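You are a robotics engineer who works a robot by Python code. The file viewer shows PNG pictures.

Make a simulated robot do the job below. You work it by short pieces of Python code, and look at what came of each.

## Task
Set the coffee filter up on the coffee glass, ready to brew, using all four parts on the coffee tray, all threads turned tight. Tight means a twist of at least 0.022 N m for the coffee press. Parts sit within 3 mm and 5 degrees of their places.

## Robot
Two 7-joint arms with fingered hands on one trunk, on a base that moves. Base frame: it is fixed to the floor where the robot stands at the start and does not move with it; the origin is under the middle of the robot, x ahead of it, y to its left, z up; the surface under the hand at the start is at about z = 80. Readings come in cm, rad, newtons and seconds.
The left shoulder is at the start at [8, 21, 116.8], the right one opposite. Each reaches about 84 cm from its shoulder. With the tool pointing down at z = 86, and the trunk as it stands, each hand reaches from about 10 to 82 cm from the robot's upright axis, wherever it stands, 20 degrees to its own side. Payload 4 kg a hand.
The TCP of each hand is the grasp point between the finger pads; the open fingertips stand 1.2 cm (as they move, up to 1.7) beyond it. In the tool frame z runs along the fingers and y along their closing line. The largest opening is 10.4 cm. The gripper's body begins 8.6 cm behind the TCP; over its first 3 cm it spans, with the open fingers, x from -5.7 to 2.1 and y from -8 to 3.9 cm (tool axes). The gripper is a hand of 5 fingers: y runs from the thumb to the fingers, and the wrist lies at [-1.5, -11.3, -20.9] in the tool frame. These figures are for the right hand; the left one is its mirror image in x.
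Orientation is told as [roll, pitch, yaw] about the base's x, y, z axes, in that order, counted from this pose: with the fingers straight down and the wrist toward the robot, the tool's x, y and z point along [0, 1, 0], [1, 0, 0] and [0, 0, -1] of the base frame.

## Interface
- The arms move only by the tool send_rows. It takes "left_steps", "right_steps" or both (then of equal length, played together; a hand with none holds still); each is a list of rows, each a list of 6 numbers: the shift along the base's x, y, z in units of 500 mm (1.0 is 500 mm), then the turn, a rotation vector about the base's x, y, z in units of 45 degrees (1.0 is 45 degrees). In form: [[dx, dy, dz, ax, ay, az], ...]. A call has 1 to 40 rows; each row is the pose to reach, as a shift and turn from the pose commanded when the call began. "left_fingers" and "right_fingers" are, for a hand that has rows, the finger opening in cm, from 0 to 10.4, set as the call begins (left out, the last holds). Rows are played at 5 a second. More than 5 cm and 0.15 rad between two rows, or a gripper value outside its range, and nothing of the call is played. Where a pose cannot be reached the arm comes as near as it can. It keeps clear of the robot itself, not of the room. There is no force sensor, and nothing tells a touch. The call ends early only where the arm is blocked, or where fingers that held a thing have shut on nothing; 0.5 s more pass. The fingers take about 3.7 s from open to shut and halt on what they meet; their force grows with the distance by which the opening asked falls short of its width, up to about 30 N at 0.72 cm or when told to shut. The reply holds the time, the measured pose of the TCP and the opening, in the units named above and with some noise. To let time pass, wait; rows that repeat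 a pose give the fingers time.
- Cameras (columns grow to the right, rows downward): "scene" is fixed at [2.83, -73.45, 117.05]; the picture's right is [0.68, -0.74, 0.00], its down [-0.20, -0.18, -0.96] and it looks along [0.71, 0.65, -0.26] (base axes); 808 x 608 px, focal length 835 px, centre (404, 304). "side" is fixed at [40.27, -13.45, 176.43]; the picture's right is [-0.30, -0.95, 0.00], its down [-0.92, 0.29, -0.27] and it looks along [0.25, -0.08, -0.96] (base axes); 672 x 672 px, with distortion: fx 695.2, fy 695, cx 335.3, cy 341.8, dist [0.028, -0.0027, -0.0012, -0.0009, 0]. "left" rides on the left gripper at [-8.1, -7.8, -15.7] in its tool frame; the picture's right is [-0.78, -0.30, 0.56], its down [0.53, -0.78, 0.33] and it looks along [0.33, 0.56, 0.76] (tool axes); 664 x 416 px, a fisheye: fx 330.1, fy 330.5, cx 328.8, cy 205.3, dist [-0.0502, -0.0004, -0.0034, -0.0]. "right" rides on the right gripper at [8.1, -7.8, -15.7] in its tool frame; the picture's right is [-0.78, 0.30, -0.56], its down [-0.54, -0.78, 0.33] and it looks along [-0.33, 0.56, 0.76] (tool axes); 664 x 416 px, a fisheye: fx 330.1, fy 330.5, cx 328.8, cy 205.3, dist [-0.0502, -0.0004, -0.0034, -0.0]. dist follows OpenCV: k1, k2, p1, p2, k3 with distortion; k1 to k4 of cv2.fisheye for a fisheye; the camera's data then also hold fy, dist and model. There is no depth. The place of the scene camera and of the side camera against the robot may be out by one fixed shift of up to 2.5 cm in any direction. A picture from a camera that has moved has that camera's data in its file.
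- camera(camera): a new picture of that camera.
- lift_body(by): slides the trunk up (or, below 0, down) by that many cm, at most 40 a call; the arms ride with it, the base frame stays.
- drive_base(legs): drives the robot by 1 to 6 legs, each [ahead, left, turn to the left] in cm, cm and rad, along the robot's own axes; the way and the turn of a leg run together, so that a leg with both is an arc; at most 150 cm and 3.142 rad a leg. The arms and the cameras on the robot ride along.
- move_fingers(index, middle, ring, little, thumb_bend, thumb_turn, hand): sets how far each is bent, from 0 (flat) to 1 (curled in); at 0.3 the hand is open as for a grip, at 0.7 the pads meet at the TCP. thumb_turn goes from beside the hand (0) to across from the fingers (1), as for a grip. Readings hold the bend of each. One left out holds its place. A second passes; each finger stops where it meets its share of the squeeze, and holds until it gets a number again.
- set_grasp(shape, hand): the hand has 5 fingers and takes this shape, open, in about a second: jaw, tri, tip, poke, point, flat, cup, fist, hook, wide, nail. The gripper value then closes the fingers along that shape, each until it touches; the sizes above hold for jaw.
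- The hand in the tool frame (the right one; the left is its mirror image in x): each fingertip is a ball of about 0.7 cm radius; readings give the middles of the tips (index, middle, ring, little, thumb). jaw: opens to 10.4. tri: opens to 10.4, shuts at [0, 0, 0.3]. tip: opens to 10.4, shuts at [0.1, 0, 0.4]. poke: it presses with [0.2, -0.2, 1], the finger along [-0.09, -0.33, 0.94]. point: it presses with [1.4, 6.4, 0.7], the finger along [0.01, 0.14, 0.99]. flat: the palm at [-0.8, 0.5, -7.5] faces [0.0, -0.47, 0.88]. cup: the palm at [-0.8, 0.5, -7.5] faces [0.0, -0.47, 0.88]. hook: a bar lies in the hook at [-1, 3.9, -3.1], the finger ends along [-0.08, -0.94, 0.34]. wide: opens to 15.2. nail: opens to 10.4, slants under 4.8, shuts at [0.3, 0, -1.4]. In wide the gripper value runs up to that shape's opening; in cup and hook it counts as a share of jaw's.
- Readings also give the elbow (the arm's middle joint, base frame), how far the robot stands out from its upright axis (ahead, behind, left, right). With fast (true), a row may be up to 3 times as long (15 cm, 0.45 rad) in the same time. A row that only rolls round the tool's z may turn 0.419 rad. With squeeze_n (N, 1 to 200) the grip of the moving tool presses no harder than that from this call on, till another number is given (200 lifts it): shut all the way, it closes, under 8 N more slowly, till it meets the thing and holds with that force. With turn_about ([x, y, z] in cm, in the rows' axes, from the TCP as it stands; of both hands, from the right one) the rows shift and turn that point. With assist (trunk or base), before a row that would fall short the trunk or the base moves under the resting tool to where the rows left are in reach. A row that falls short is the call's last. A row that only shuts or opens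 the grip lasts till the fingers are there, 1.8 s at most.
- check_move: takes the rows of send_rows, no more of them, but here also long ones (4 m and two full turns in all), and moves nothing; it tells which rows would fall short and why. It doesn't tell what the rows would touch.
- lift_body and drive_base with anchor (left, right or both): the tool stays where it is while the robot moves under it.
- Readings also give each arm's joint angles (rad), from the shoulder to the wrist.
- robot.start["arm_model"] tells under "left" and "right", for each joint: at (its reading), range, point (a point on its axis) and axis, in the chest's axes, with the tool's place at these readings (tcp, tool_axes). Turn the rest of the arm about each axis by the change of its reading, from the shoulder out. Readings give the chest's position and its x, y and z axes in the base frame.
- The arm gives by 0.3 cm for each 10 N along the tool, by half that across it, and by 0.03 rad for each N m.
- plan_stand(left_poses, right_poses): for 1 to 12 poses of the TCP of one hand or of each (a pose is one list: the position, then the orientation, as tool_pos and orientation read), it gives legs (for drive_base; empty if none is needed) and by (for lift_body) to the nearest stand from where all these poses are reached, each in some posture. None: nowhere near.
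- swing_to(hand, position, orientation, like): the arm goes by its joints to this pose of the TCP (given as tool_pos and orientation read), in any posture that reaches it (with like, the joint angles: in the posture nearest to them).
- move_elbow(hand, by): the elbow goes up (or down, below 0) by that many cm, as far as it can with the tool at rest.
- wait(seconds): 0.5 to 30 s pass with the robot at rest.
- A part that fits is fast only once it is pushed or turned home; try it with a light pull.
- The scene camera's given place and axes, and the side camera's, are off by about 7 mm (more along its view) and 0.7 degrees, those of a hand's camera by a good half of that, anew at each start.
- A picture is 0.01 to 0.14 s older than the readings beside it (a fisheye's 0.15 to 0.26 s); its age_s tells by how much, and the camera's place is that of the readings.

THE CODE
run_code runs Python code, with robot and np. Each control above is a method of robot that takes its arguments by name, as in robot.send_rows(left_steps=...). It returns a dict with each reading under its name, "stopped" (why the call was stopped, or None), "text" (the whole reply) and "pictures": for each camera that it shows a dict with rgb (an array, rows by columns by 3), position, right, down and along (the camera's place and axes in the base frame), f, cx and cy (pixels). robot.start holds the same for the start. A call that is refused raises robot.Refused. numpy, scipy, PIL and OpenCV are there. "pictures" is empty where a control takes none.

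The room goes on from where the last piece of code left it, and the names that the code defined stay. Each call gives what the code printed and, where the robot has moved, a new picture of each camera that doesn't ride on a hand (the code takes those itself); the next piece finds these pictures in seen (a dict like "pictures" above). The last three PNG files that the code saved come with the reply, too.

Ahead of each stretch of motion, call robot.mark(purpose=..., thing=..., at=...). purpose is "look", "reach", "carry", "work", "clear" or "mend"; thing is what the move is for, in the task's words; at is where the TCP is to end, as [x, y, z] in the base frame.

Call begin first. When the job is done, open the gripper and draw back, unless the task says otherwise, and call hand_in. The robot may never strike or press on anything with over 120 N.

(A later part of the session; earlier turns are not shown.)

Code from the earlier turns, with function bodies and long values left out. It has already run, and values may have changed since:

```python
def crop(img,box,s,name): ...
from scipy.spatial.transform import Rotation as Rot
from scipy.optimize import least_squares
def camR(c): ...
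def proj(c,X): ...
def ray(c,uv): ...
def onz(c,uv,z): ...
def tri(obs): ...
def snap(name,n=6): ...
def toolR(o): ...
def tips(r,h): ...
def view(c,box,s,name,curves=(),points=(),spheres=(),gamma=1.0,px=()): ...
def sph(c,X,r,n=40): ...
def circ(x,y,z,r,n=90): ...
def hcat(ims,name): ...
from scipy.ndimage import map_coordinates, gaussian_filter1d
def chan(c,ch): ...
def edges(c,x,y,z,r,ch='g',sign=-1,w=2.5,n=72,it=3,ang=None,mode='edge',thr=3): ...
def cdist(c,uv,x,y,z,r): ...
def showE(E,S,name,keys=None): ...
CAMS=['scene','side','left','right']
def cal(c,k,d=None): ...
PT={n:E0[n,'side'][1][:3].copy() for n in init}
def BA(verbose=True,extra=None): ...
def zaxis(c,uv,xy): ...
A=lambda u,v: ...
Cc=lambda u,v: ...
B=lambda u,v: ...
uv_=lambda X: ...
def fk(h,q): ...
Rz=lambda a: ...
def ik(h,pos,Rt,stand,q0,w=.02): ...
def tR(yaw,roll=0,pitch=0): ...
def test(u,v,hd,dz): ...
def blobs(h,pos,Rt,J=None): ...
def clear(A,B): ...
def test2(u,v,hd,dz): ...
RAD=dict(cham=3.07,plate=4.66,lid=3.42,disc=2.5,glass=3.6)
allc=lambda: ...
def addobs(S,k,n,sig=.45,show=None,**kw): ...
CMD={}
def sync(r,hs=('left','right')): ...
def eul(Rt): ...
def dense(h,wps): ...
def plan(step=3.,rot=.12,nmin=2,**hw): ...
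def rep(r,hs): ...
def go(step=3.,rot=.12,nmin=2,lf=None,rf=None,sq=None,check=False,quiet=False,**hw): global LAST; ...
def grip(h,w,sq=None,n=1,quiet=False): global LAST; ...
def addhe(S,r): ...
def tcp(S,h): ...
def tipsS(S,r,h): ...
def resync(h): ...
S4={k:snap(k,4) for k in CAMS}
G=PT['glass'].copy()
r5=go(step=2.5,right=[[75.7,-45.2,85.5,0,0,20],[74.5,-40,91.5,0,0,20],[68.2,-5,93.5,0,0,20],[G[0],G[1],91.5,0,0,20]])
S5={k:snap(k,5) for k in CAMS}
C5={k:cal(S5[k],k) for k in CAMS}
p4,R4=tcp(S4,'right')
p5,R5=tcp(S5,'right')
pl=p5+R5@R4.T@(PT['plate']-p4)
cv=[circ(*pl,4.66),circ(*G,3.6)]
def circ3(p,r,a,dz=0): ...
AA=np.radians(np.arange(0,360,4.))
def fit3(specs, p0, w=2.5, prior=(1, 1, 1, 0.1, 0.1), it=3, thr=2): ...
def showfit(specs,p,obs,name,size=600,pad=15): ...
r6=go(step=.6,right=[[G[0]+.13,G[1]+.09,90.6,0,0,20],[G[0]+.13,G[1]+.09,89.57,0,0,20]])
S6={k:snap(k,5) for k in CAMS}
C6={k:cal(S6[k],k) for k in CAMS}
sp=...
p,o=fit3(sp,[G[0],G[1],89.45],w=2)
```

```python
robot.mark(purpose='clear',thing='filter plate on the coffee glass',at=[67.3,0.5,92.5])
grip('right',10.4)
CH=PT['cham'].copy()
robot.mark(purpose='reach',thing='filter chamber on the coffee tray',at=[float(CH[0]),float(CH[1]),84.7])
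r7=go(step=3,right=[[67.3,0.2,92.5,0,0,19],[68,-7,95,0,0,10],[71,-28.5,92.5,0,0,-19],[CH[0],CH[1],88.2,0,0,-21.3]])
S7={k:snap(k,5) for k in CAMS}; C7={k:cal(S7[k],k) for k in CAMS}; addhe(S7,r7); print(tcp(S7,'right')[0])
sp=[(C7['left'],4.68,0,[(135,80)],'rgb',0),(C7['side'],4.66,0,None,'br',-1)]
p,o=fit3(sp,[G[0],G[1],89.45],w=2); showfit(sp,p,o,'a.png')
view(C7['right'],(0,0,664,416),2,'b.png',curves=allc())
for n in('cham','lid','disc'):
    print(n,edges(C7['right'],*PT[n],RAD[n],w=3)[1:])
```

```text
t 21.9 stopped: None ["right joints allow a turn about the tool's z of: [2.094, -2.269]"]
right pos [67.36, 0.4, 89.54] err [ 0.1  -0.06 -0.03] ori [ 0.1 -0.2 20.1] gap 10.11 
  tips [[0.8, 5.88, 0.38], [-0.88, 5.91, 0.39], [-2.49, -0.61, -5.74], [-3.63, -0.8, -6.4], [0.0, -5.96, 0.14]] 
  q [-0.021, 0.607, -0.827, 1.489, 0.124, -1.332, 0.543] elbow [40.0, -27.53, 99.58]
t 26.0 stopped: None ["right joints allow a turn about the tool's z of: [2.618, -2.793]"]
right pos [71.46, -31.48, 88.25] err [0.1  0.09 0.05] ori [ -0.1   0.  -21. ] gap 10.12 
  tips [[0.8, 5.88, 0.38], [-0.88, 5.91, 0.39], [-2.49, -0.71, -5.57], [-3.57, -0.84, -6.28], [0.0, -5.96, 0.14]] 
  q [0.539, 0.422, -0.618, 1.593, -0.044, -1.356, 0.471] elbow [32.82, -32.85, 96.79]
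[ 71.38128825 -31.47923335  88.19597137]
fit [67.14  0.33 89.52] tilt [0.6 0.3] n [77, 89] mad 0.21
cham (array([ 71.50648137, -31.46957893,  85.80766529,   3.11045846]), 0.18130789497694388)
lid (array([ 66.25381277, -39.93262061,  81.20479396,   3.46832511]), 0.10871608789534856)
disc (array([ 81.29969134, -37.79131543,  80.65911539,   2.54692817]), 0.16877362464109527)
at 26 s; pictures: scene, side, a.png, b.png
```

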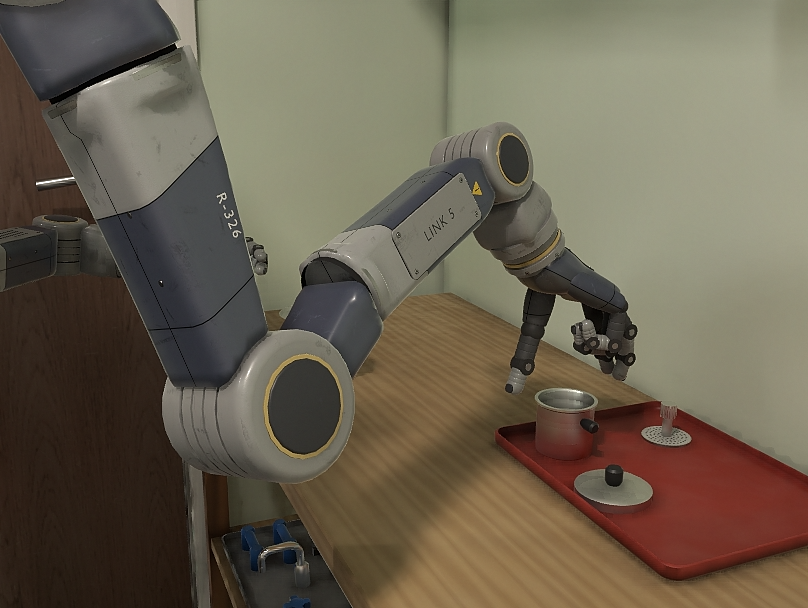

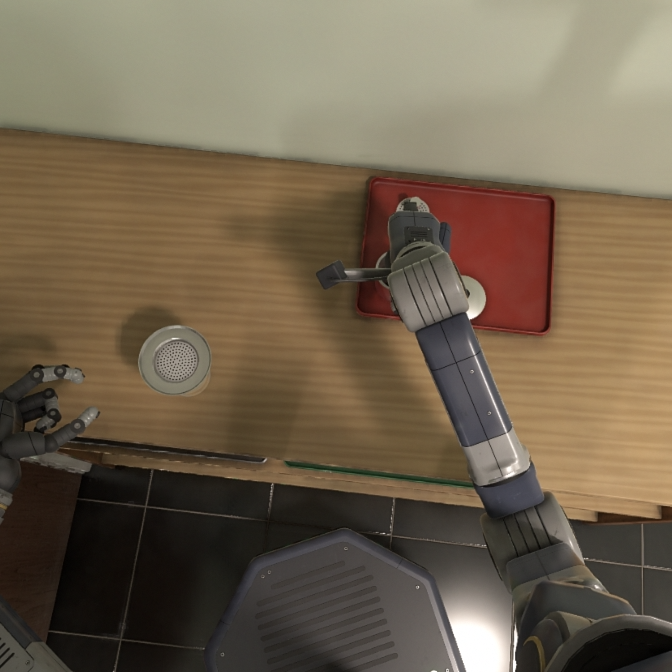

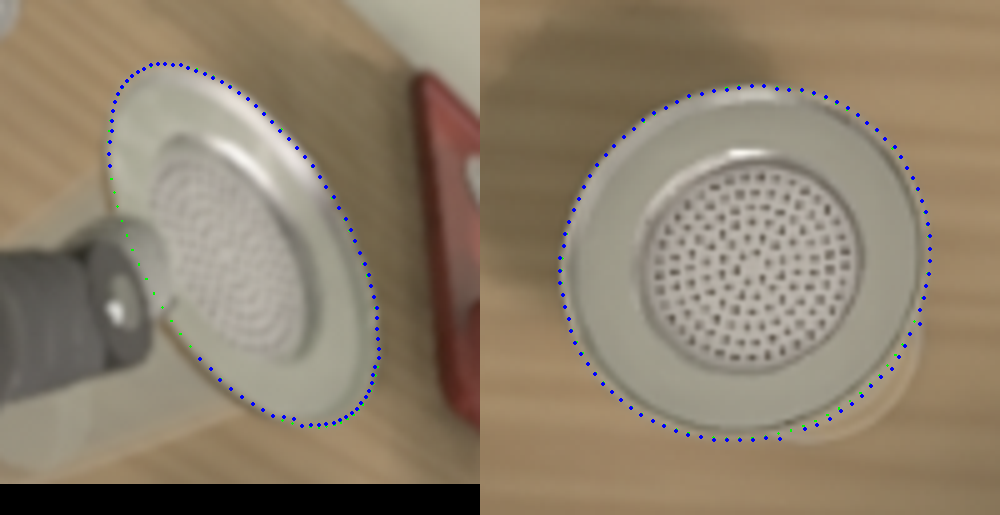

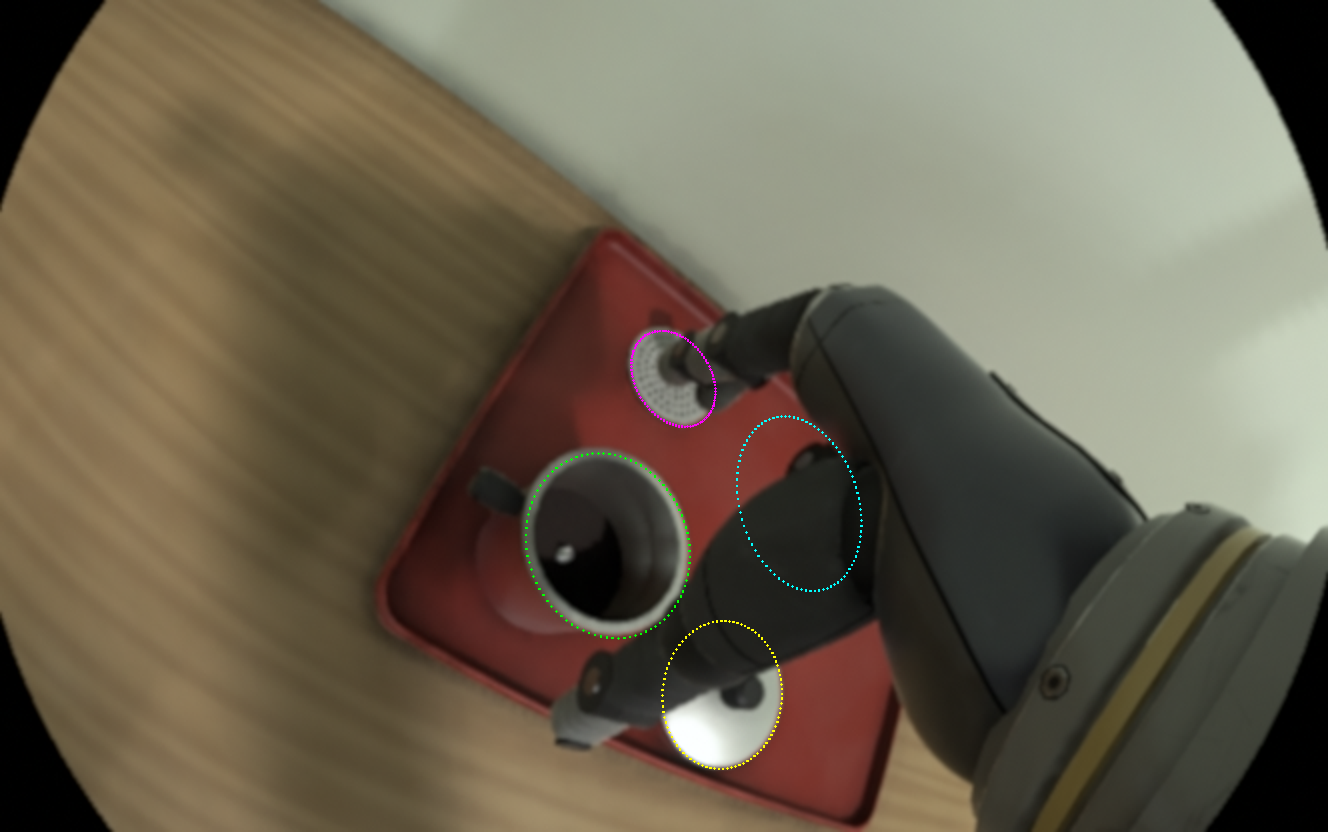

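```python
PLG=p[:3].copy()
for n in('cham','lid','disc'): addobs(S7,'right',n,w=3,sig=.4)
go(step=1.2,rf=7.2,right=[[CH[0]+.1,CH[1]-.02,84.65,0,0,-21.3]],quiet=True)
r8=grip('right',0,sq=7)
S8={k:snap(k,4) for k in CAMS}; C8={k:cal(S8[k],k) for k in CAMS}; addhe(S8,r8); print(tcp(S8,'right')[0])
sp=[(C8['right'],3.11,0,[(290,170)],'g',-1),(C8['right'],2.66,0,[(290,170)],'g',1),(C8['scene'],3.07,0,None,'g',-1)]
p,o=fit3(sp,CH,w=3); showfit(sp,p,o,'a.png',pad=40,size=750)
view(C8['scene'],(490,340,660,480),7,'b.png',curves=[circ(*CH,3.07),circ(*CH[:2],80.55,2.75)],gamma=.7)
```

```text
cham right 70 [ 71.51 -31.47  85.81   3.11] 0.18
lid right 38 [ 66.25 -39.93  81.2    3.47] 0.11
disc right 53 [ 81.3  -37.79  80.66   2.55] 0.17
t 28.9 stopped: None ["right joints allow a turn about the tool's z of: [2.269, -2.618]"]
right pos [71.47, -31.42, 84.57] err [ 0.01  0.17 -0.08] ori [ -0.1  -0.1 -21. ] gap 4.92 
  tips [[0.82, 2.99, 0.43], [-0.92, 3.09, 0.36], [-2.48, -0.7, -5.93], [-3.62, -0.65, -6.48], [-0.04, -3.42, 0.3]] 
  q [0.541, 0.374, -0.62, 1.52, -0.073, -1.241, 0.482] elbow [31.77, -32.09, 96.26]
[ 71.51627829 -31.39104853  84.48798438]
fit [ 71.41 -31.41  85.68] tilt [ 0.8 -1.5] n [57, 59, 73] mad 0.35
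at 29 s; pictures: scene, side, a.png, b.png
```

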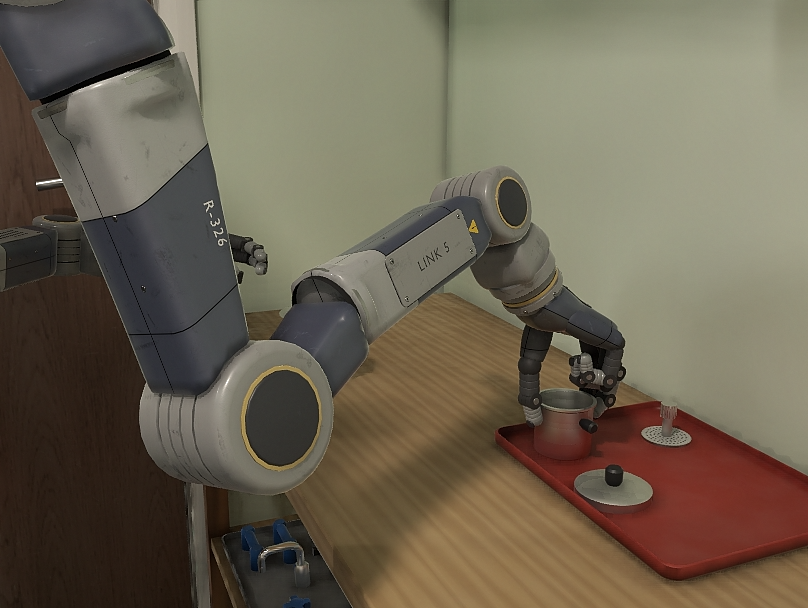

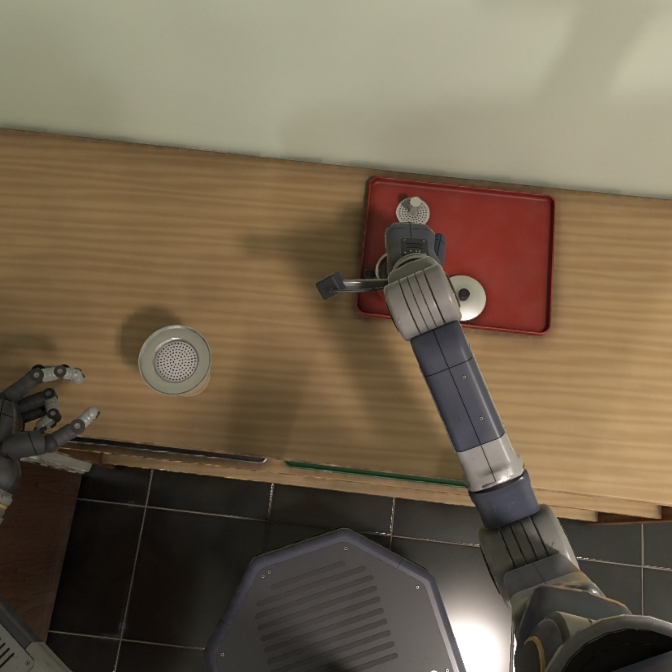

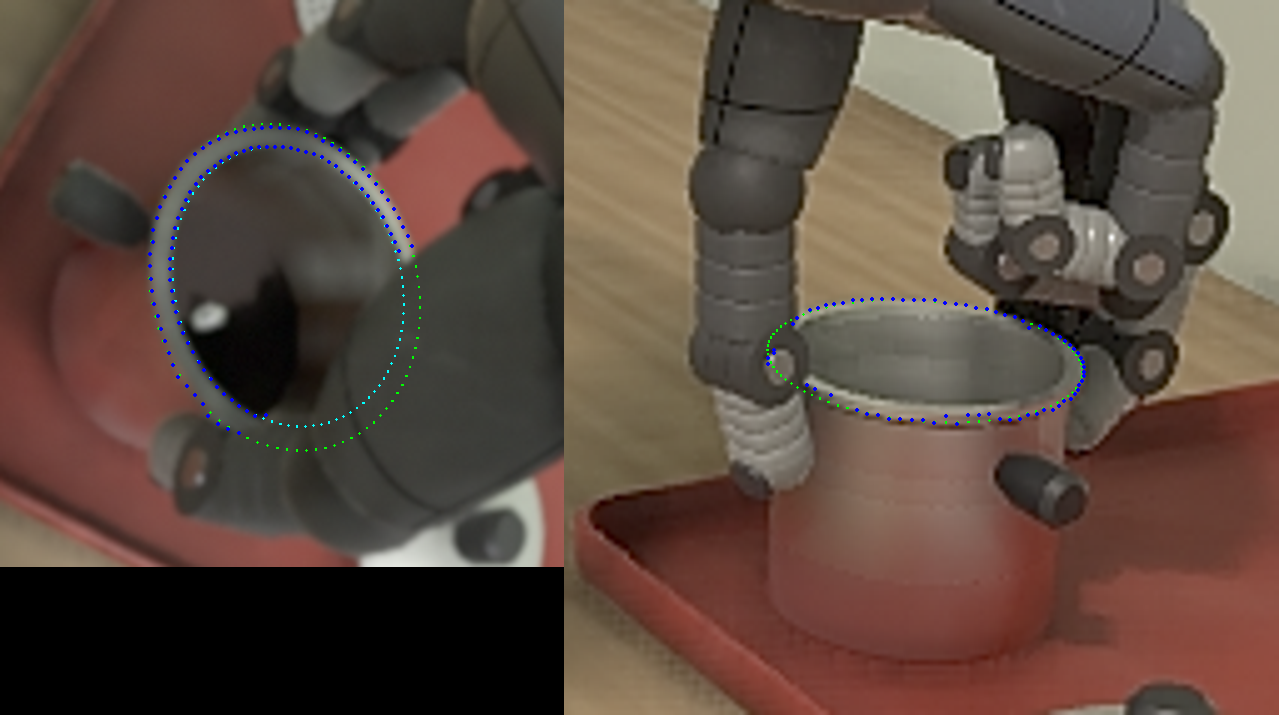

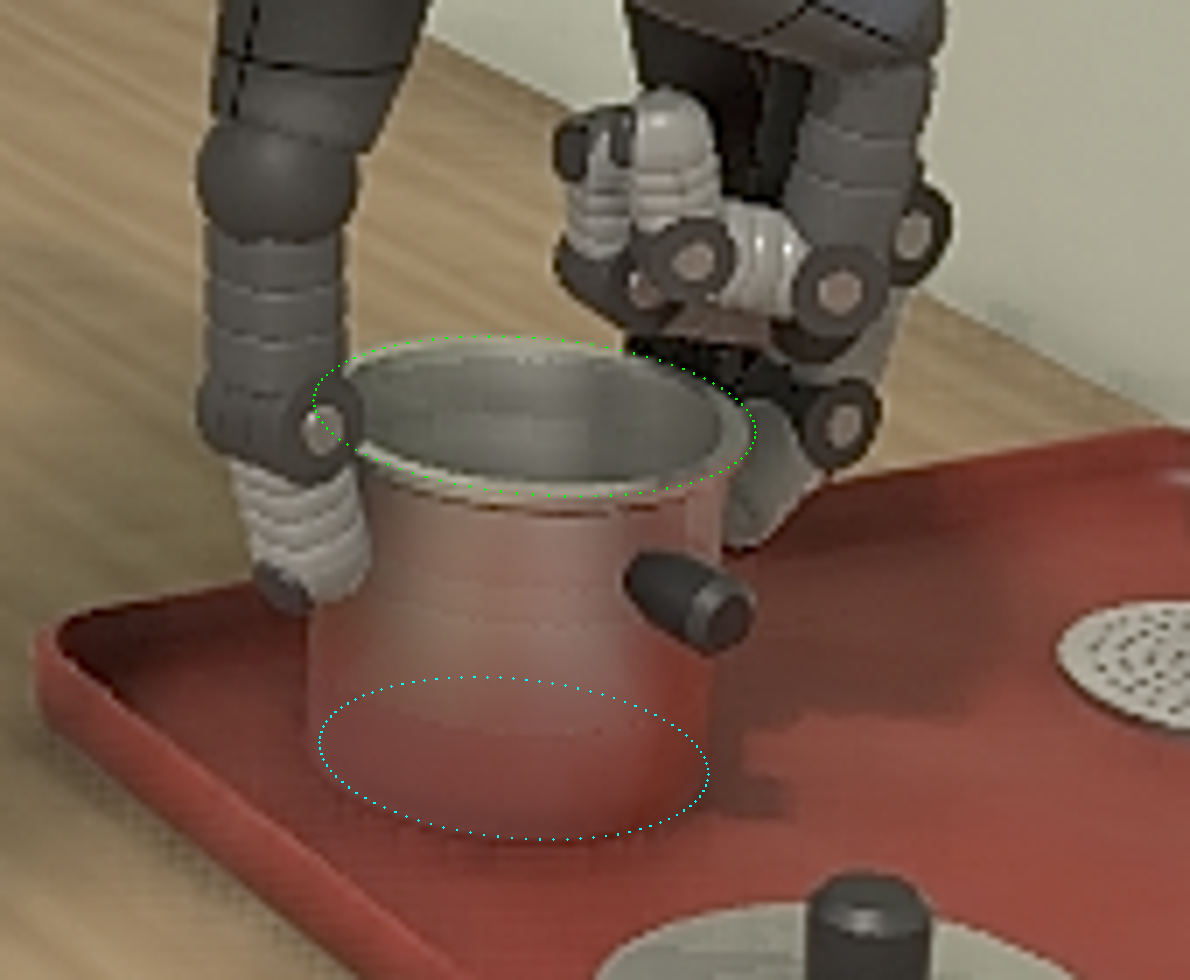

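```python
robot.mark(purpose='carry',thing='filter chamber onto the plate on the coffee glass',at=[67.2,0.4,92.6])
r9=go(step=2.5,right=[[71.4,-31.2,88.5,0,0,-21],[70.3,-24,94.5,0,0,-14],[67.7,-4,96.5,0,0,8],[PLG[0]+.1,PLG[1]+.02,93.8,0,0,10]])
S9={k:snap(k,5) for k in CAMS}; C9={k:cal(S9[k],k) for k in CAMS}; addhe(S9,r9); print(tcp(S9,'right')[0],eul(tcp(S9,'right')[1]))
sp=[(C9['right'],3.09,0,[(320,200)],'g',-1),(C9['right'],2.67,0,[(320,200)],'g',1),(C9['left'],3.09,0,[(220,340),(40,160)],'rgb',0)]
p,o=fit3(sp,[PLG[0],PLG[1],95.05],w=3); showfit(sp,p,o,'a.png',pad=40,size=750)
cv=[circ(*PLG,4.66),circ(PLG[0],PLG[1],PLG[2]-.45,3.0),circ3(p,3.07,AA),circ3(p,2.75,AA,-5.27)]
view(C9['left'],(290,190,490,380),6,'b.png',curves=cv,gamma=.7)
view(C9['right'],(200,160,430,370),5,'c.png',curves=cv,gamma=.7)
```

```text
t 34.0 stopped: None ["right joints allow a turn about the tool's z of: [2.094, -2.618]"]
right pos [67.33, 0.47, 93.91] err [0.09 0.12 0.11] ori [ 0.2 -0.2  9.8] gap 4.95 
  tips [[0.78, 2.95, 0.38], [-0.92, 3.09, 0.36], [-2.47, -0.36, -6.65], [-3.74, -0.69, -7.02], [-0.04, -3.42, 0.3]] 
  q [-0.087, 0.693, -0.803, 1.532, 0.07, -1.524, 0.737] elbow [42.46, -26.35, 100.93]
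[67.2340487   0.3183976  93.92318076] [ 0.17196344 -0.19101886  9.83175329]
fit [67.17  0.17 95.03] tilt [ 2.  -0.3] n [34, 57, 57] mad 0.33
at 34 s; pictures: scene, side, a.png, b.png, c.png
```

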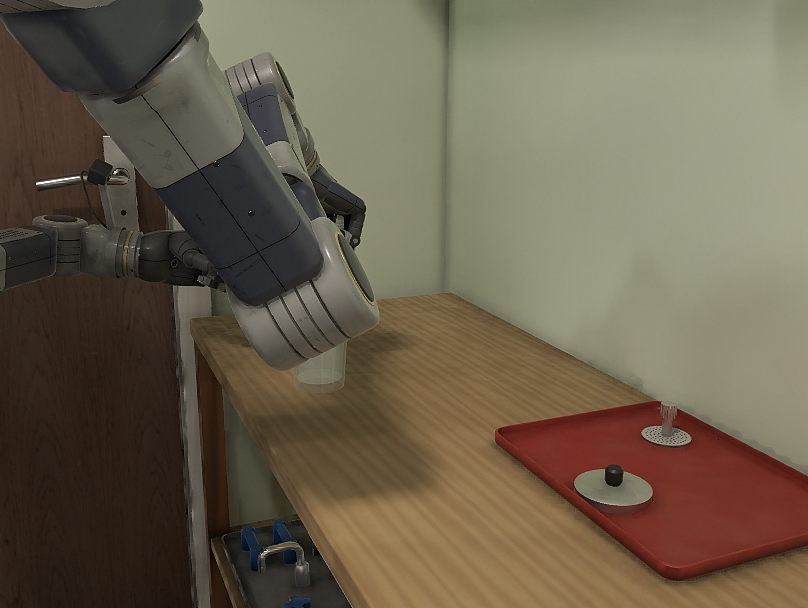

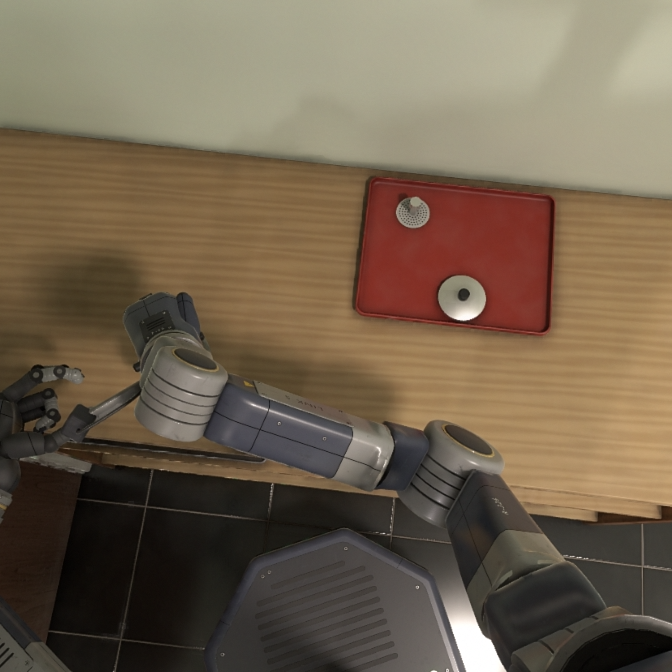

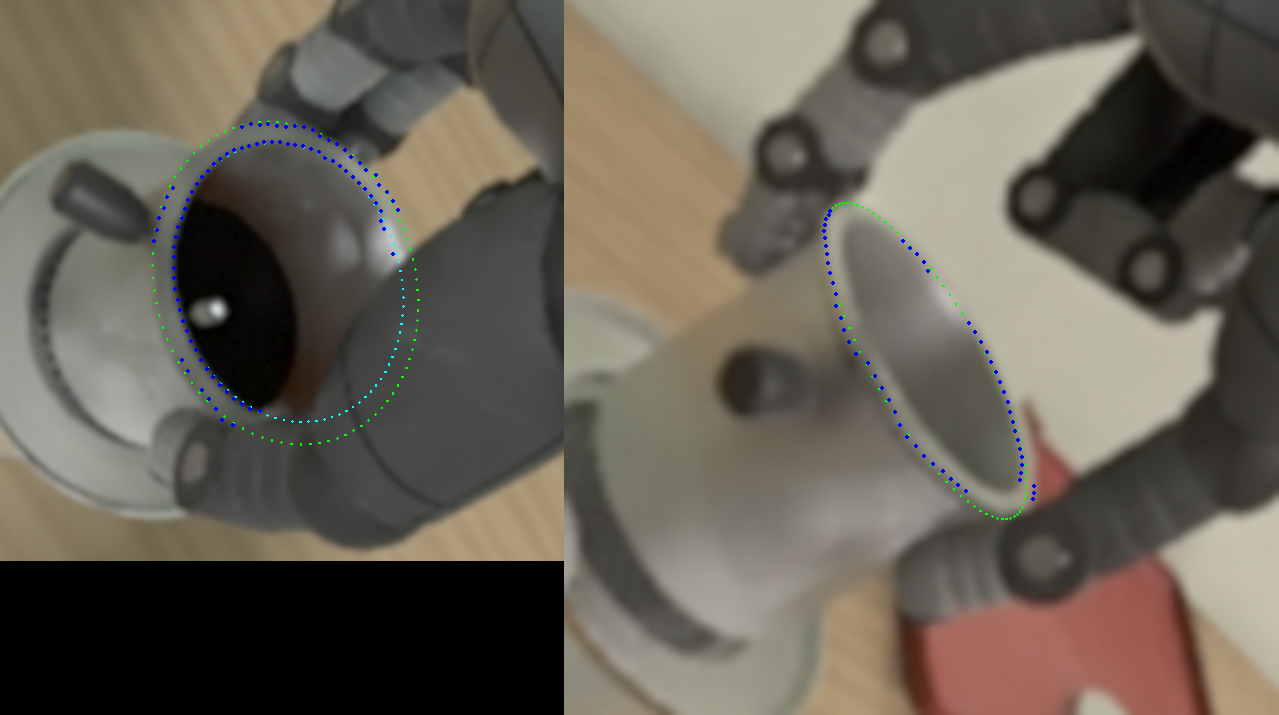

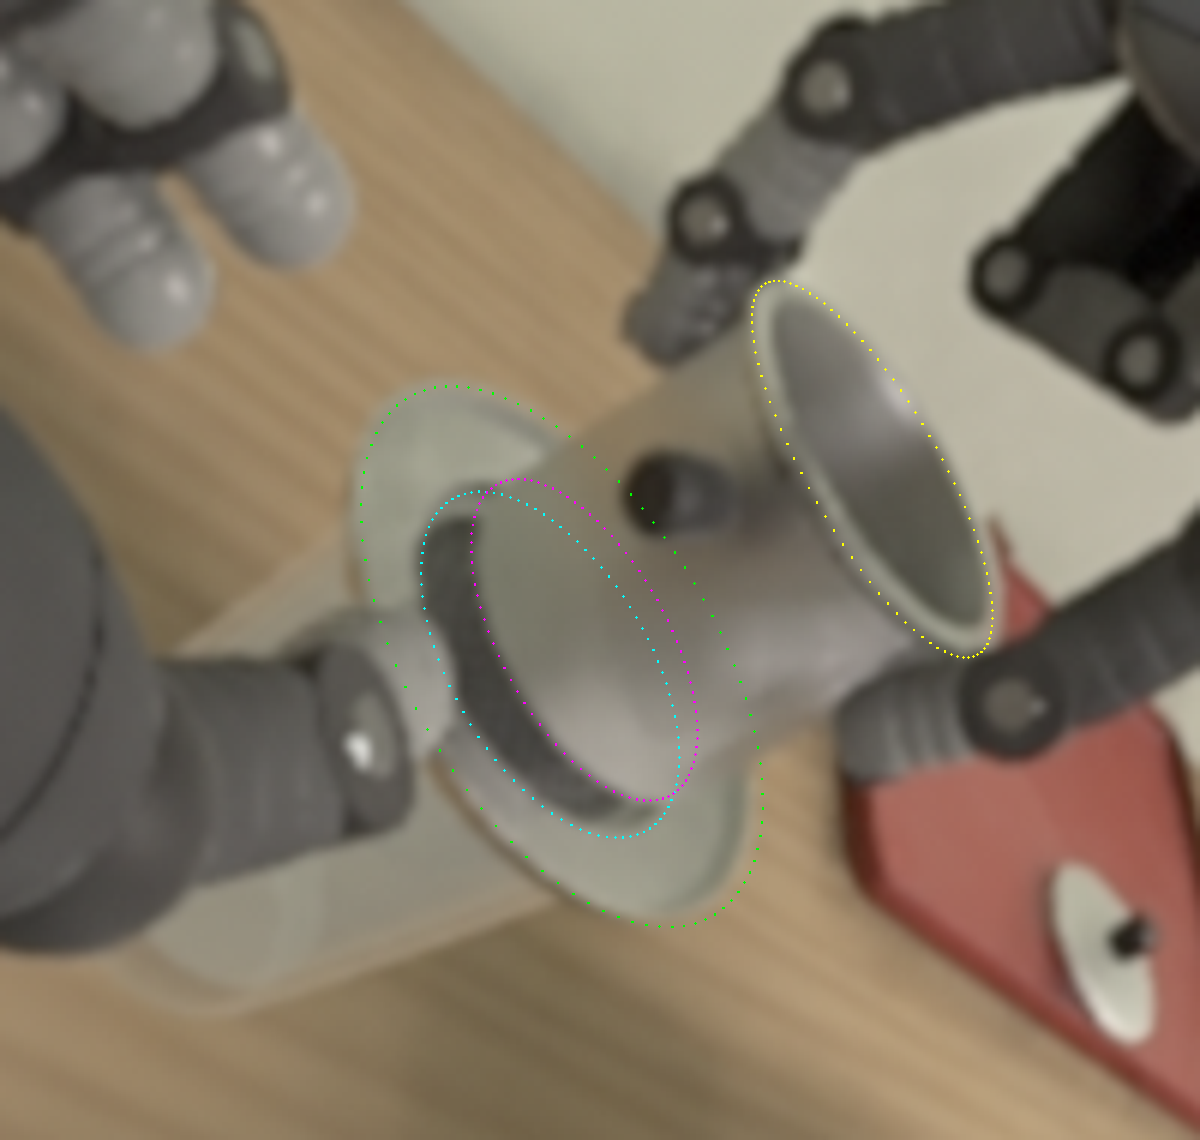

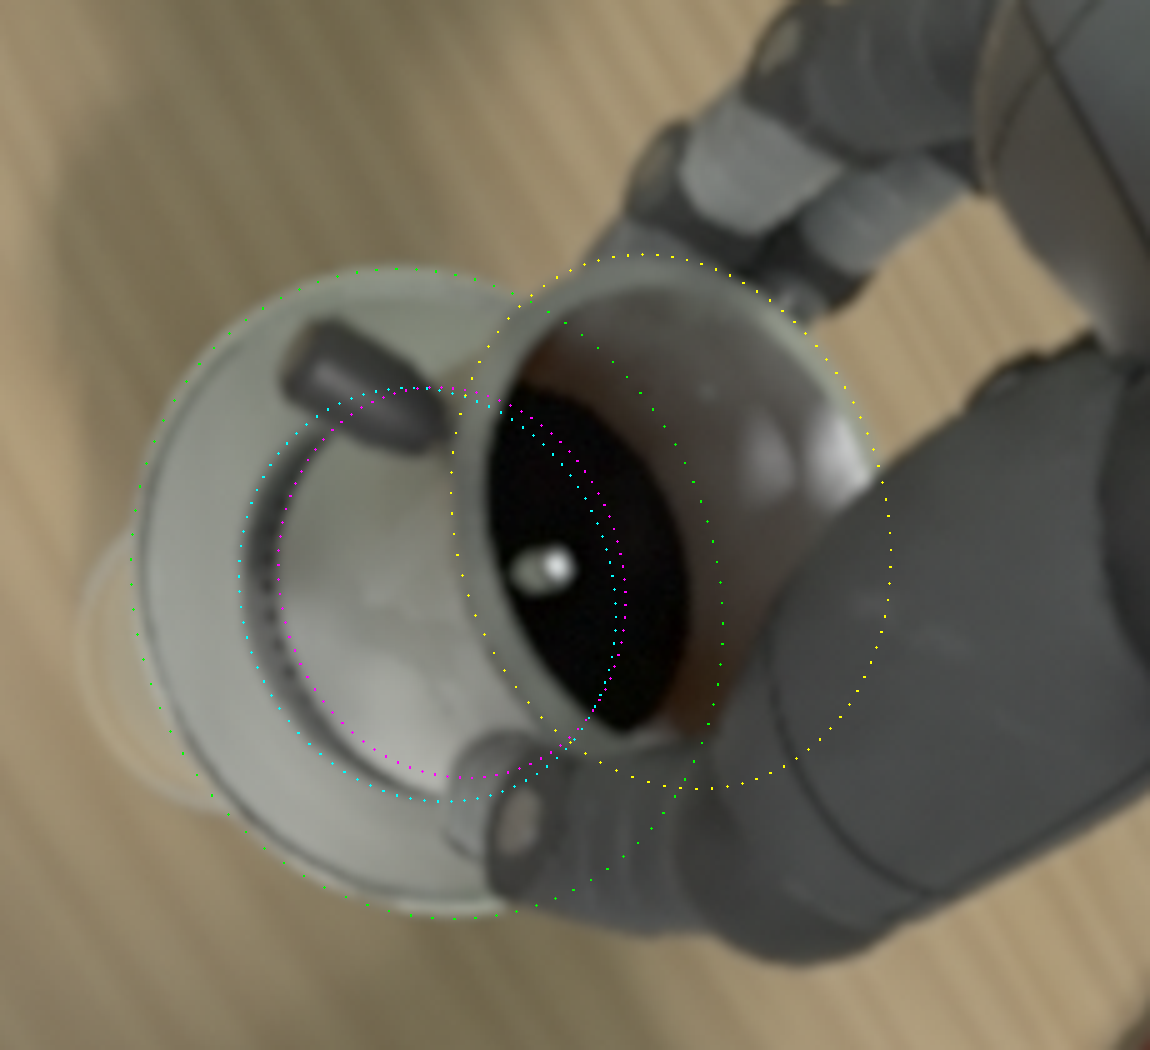

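```python
c0=CMD['right'][0].copy()
r10=go(step=.4,right=[[c0[0],c0[1],c0[2]-1.18,0,0,10]])
S10={k:snap(k,5) for k in CAMS}; C10={k:cal(S10[k],k) for k in CAMS}; addhe(S10,r10); print(tcp(S10,'right')[0],eul(tcp(S10,'right')[1]))
sp=[(C10['right'],3.09,0,[(320,200)],'g',-1),(C10['right'],2.67,0,[(320,200)],'g',1),(C10['left'],3.09,0,[(220,340),(40,160)],'rgb',0)]
p,o=fit3(sp,[PLG[0],PLG[1]-.1,93.9],w=3)
cv=[circ(*PLG,4.66),circ(PLG[0],PLG[1],PLG[2]-.45,3.0),circ3(p,3.07,AA),circ3(p,2.75,AA,-4.85)]
view(C10['left'],(290,190,490,380),6,'b.png',curves=cv,gamma=.7)
view(C10['right'],(200,160,430,370),5,'c.png',curves=cv,gamma=.7)
```

```text
t 35.0 stopped: None ["right joints allow a turn about the tool's z of: [2.094, -2.618]"]
right pos [67.25, 0.37, 92.71] err [0.01 0.02 0.09] ori [ 0.2 -0.2  9.8] gap 4.95 
  tips [[0.78, 2.95, 0.38], [-0.92, 3.09, 0.36], [-2.47, -0.36, -6.65], [-3.74, -0.69, -7.02], [-0.04, -3.42, 0.3]] 
  q [-0.084, 0.672, -0.81, 1.515, 0.056, -1.492, 0.74] elbow [41.92, -26.37, 100.31]
[67.27902482  0.3782117  92.57143643] [ 0.21209149 -0.12130317  9.90734534]
fit [66.93  0.35 94.11] tilt [2.4 1.9] n [31, 54, 52] mad 0.31
at 35 s; pictures: scene, side, b.png, c.png
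```

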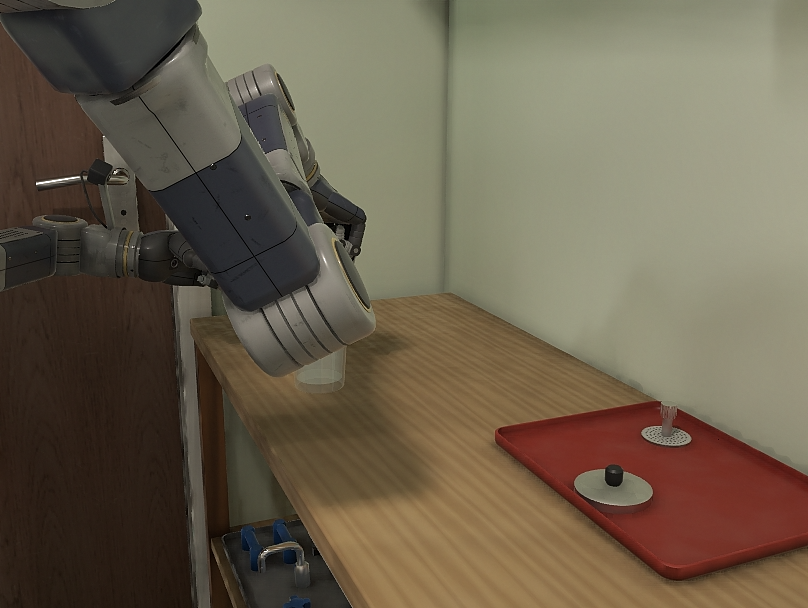

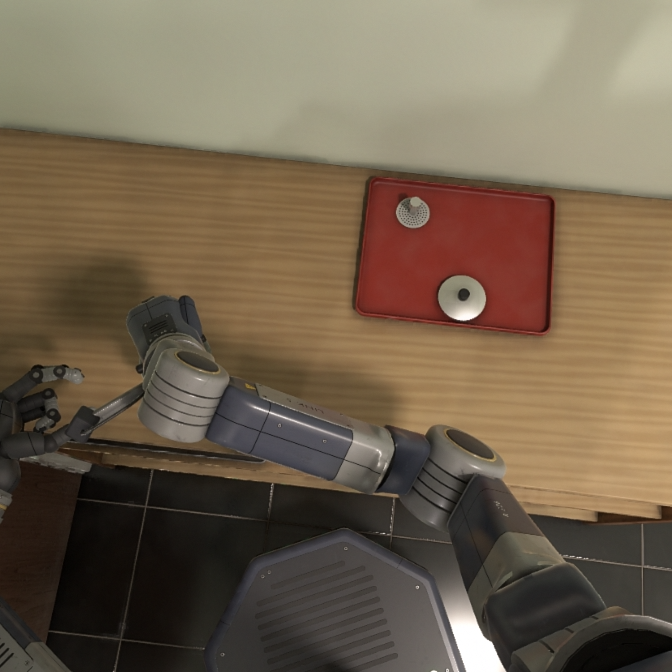

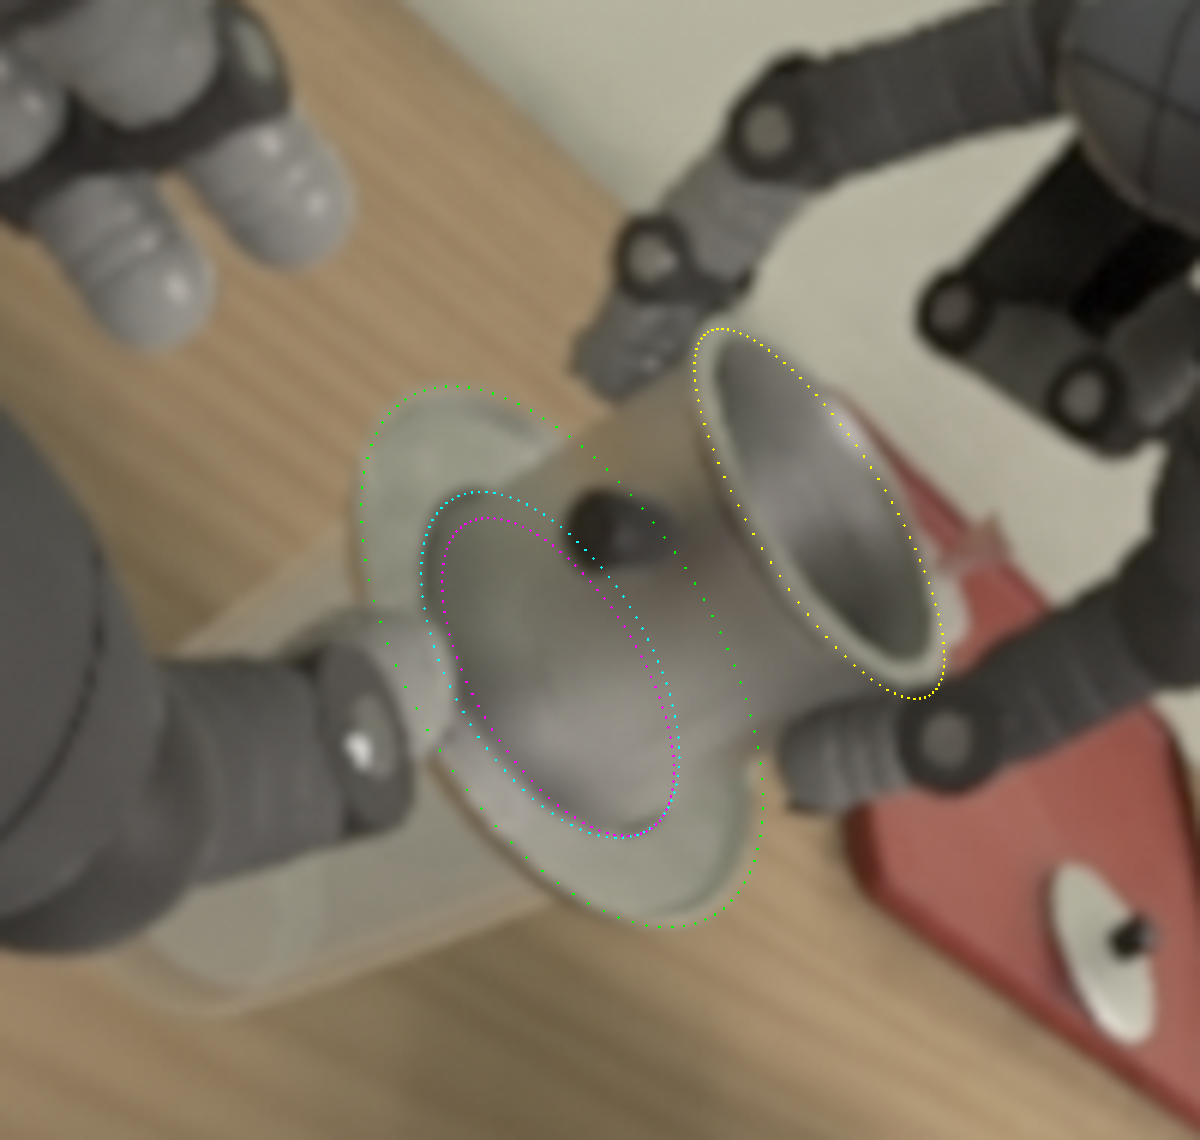

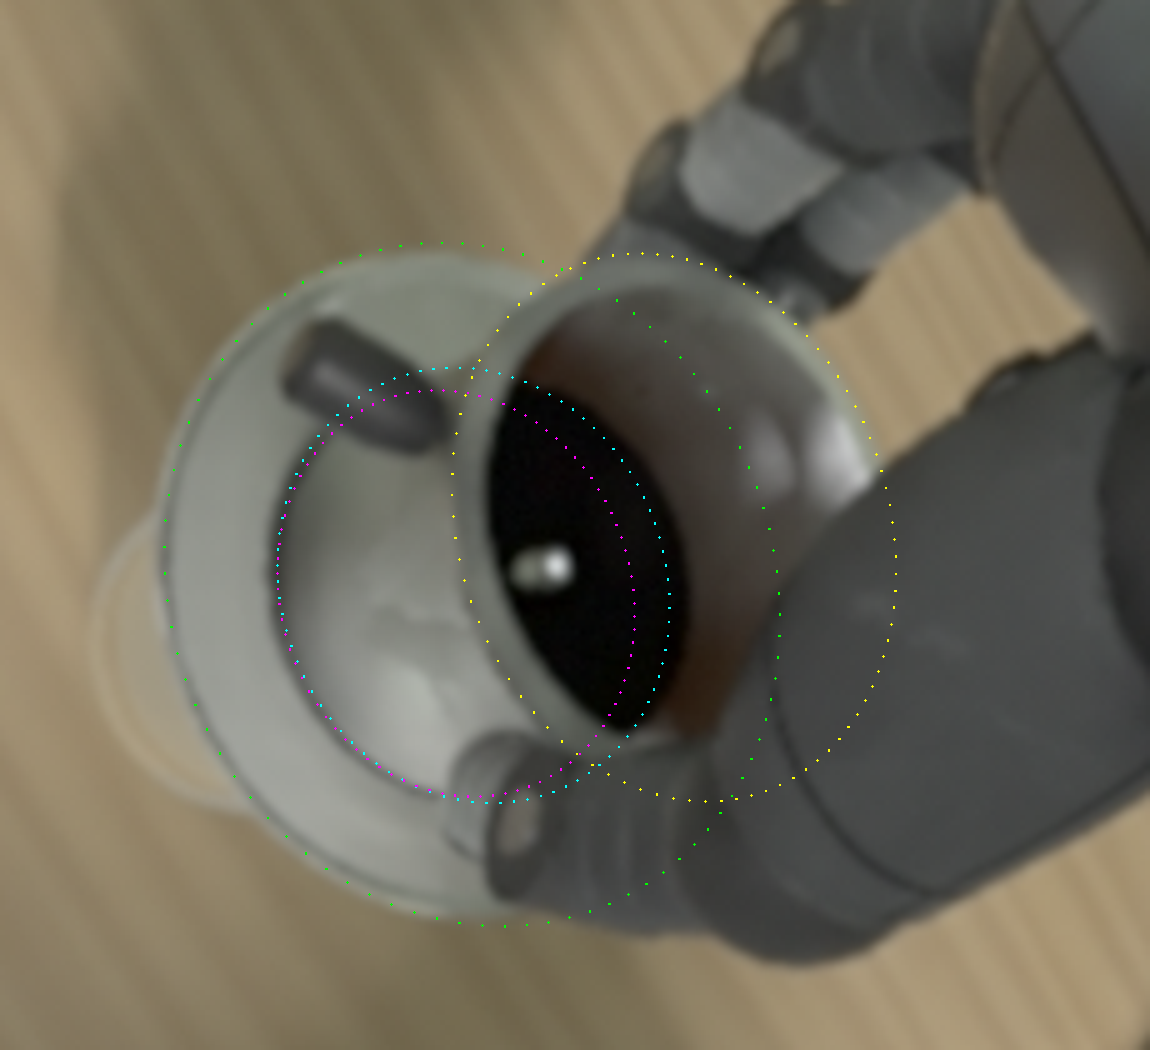

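```python
CMD['right']=(CMD['right'][0]+[.03,.05,.03],CMD['right'][1])
robot.mark(purpose='clear',thing='filter chamber on the plate',at=[67.3,0.4,97])
grip('right',7.8,quiet=True)
Sx={'left':snap('left',5)}
go(step=2,right=[[67.25,0.3,96.8,0,0,10]],quiet=True)
PR=PT['disc'].copy()
robot.mark(purpose='reach',thing='coffee press on the coffee tray',at=[float(PR[0]),float(PR[1]),84.2])
r11=go(step=3.2,rf=3.0,right=[[68.5,-7,97.8,0,0,8],[78.5,-34.5,91,0,0,0],[PR[0],PR[1],86.5,0,0,0]])
S11={k:snap(k,5) for k in CAMS}; C11={k:cal(S11[k],k) for k in CAMS}; addhe(S11,r11); print(tcp(S11,'right')[0])
sp=[(C11['side'],3.08,0,None,'rgb',0),(C11['side'],2.66,0,None,'g',1),(C11['left'],3.09,0,None,'rgb',0)]
p,o=fit3(sp,[PLG[0],PLG[1],93.95],w=2); showfit(sp,p,o,'a.png',pad=25,size=700)
view(C11['right'],(200,120,430,370),4,'b.png',curves=[circ(*PR,2.5),circ(PR[0],PR[1],84.25,.82)],spheres=[(t,.7) for t in tipsS(S11,r11,'right')[[0,1,4]]],gamma=.7)
view(C11['scene'],(600,290,760,460),6,'c.png',curves=[circ(*PR,2.5),circ(PR[0],PR[1],84.25,.82)],spheres=[(t,.7) for t in tipsS(S11,r11,'right')[[0,1,4]]],gamma=.7)
print(edges(C11['right'],*PR,2.5,w=3)[1:])
```

```text
t 42.1 stopped: None ["right joints allow a turn about the tool's z of: [1.745, -1.047]"]
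right pos [81.13, -37.93, 86.45] err [-0.02 -0.08 -0.05] ori [-0.2 -0.3 -0.2] gap 2.89 
  tips [[0.88, 2.17, 0.36], [-0.84, 2.22, 0.42], [-2.5, -0.8, -5.48], [-3.73, -0.82, -6.18], [0.07, -2.3, 0.29]] 
  q [0.552, 0.745, -0.527, 1.044, 0.415, -1.058, -0.108] elbow [39.97, -37.2, 101.51]
[ 81.15478317 -37.88158503  86.4804254 ]
fit [67.07  0.21 94.  ] tilt [-0.7 -1.3] n [74, 90, 74] mad 0.37
(array([ 81.2262516 , -37.69338982,  80.65911539,   2.52628533]), 0.24874360487468064)
at 42 s; pictures: scene, side, a.png, b.png, c.png
```

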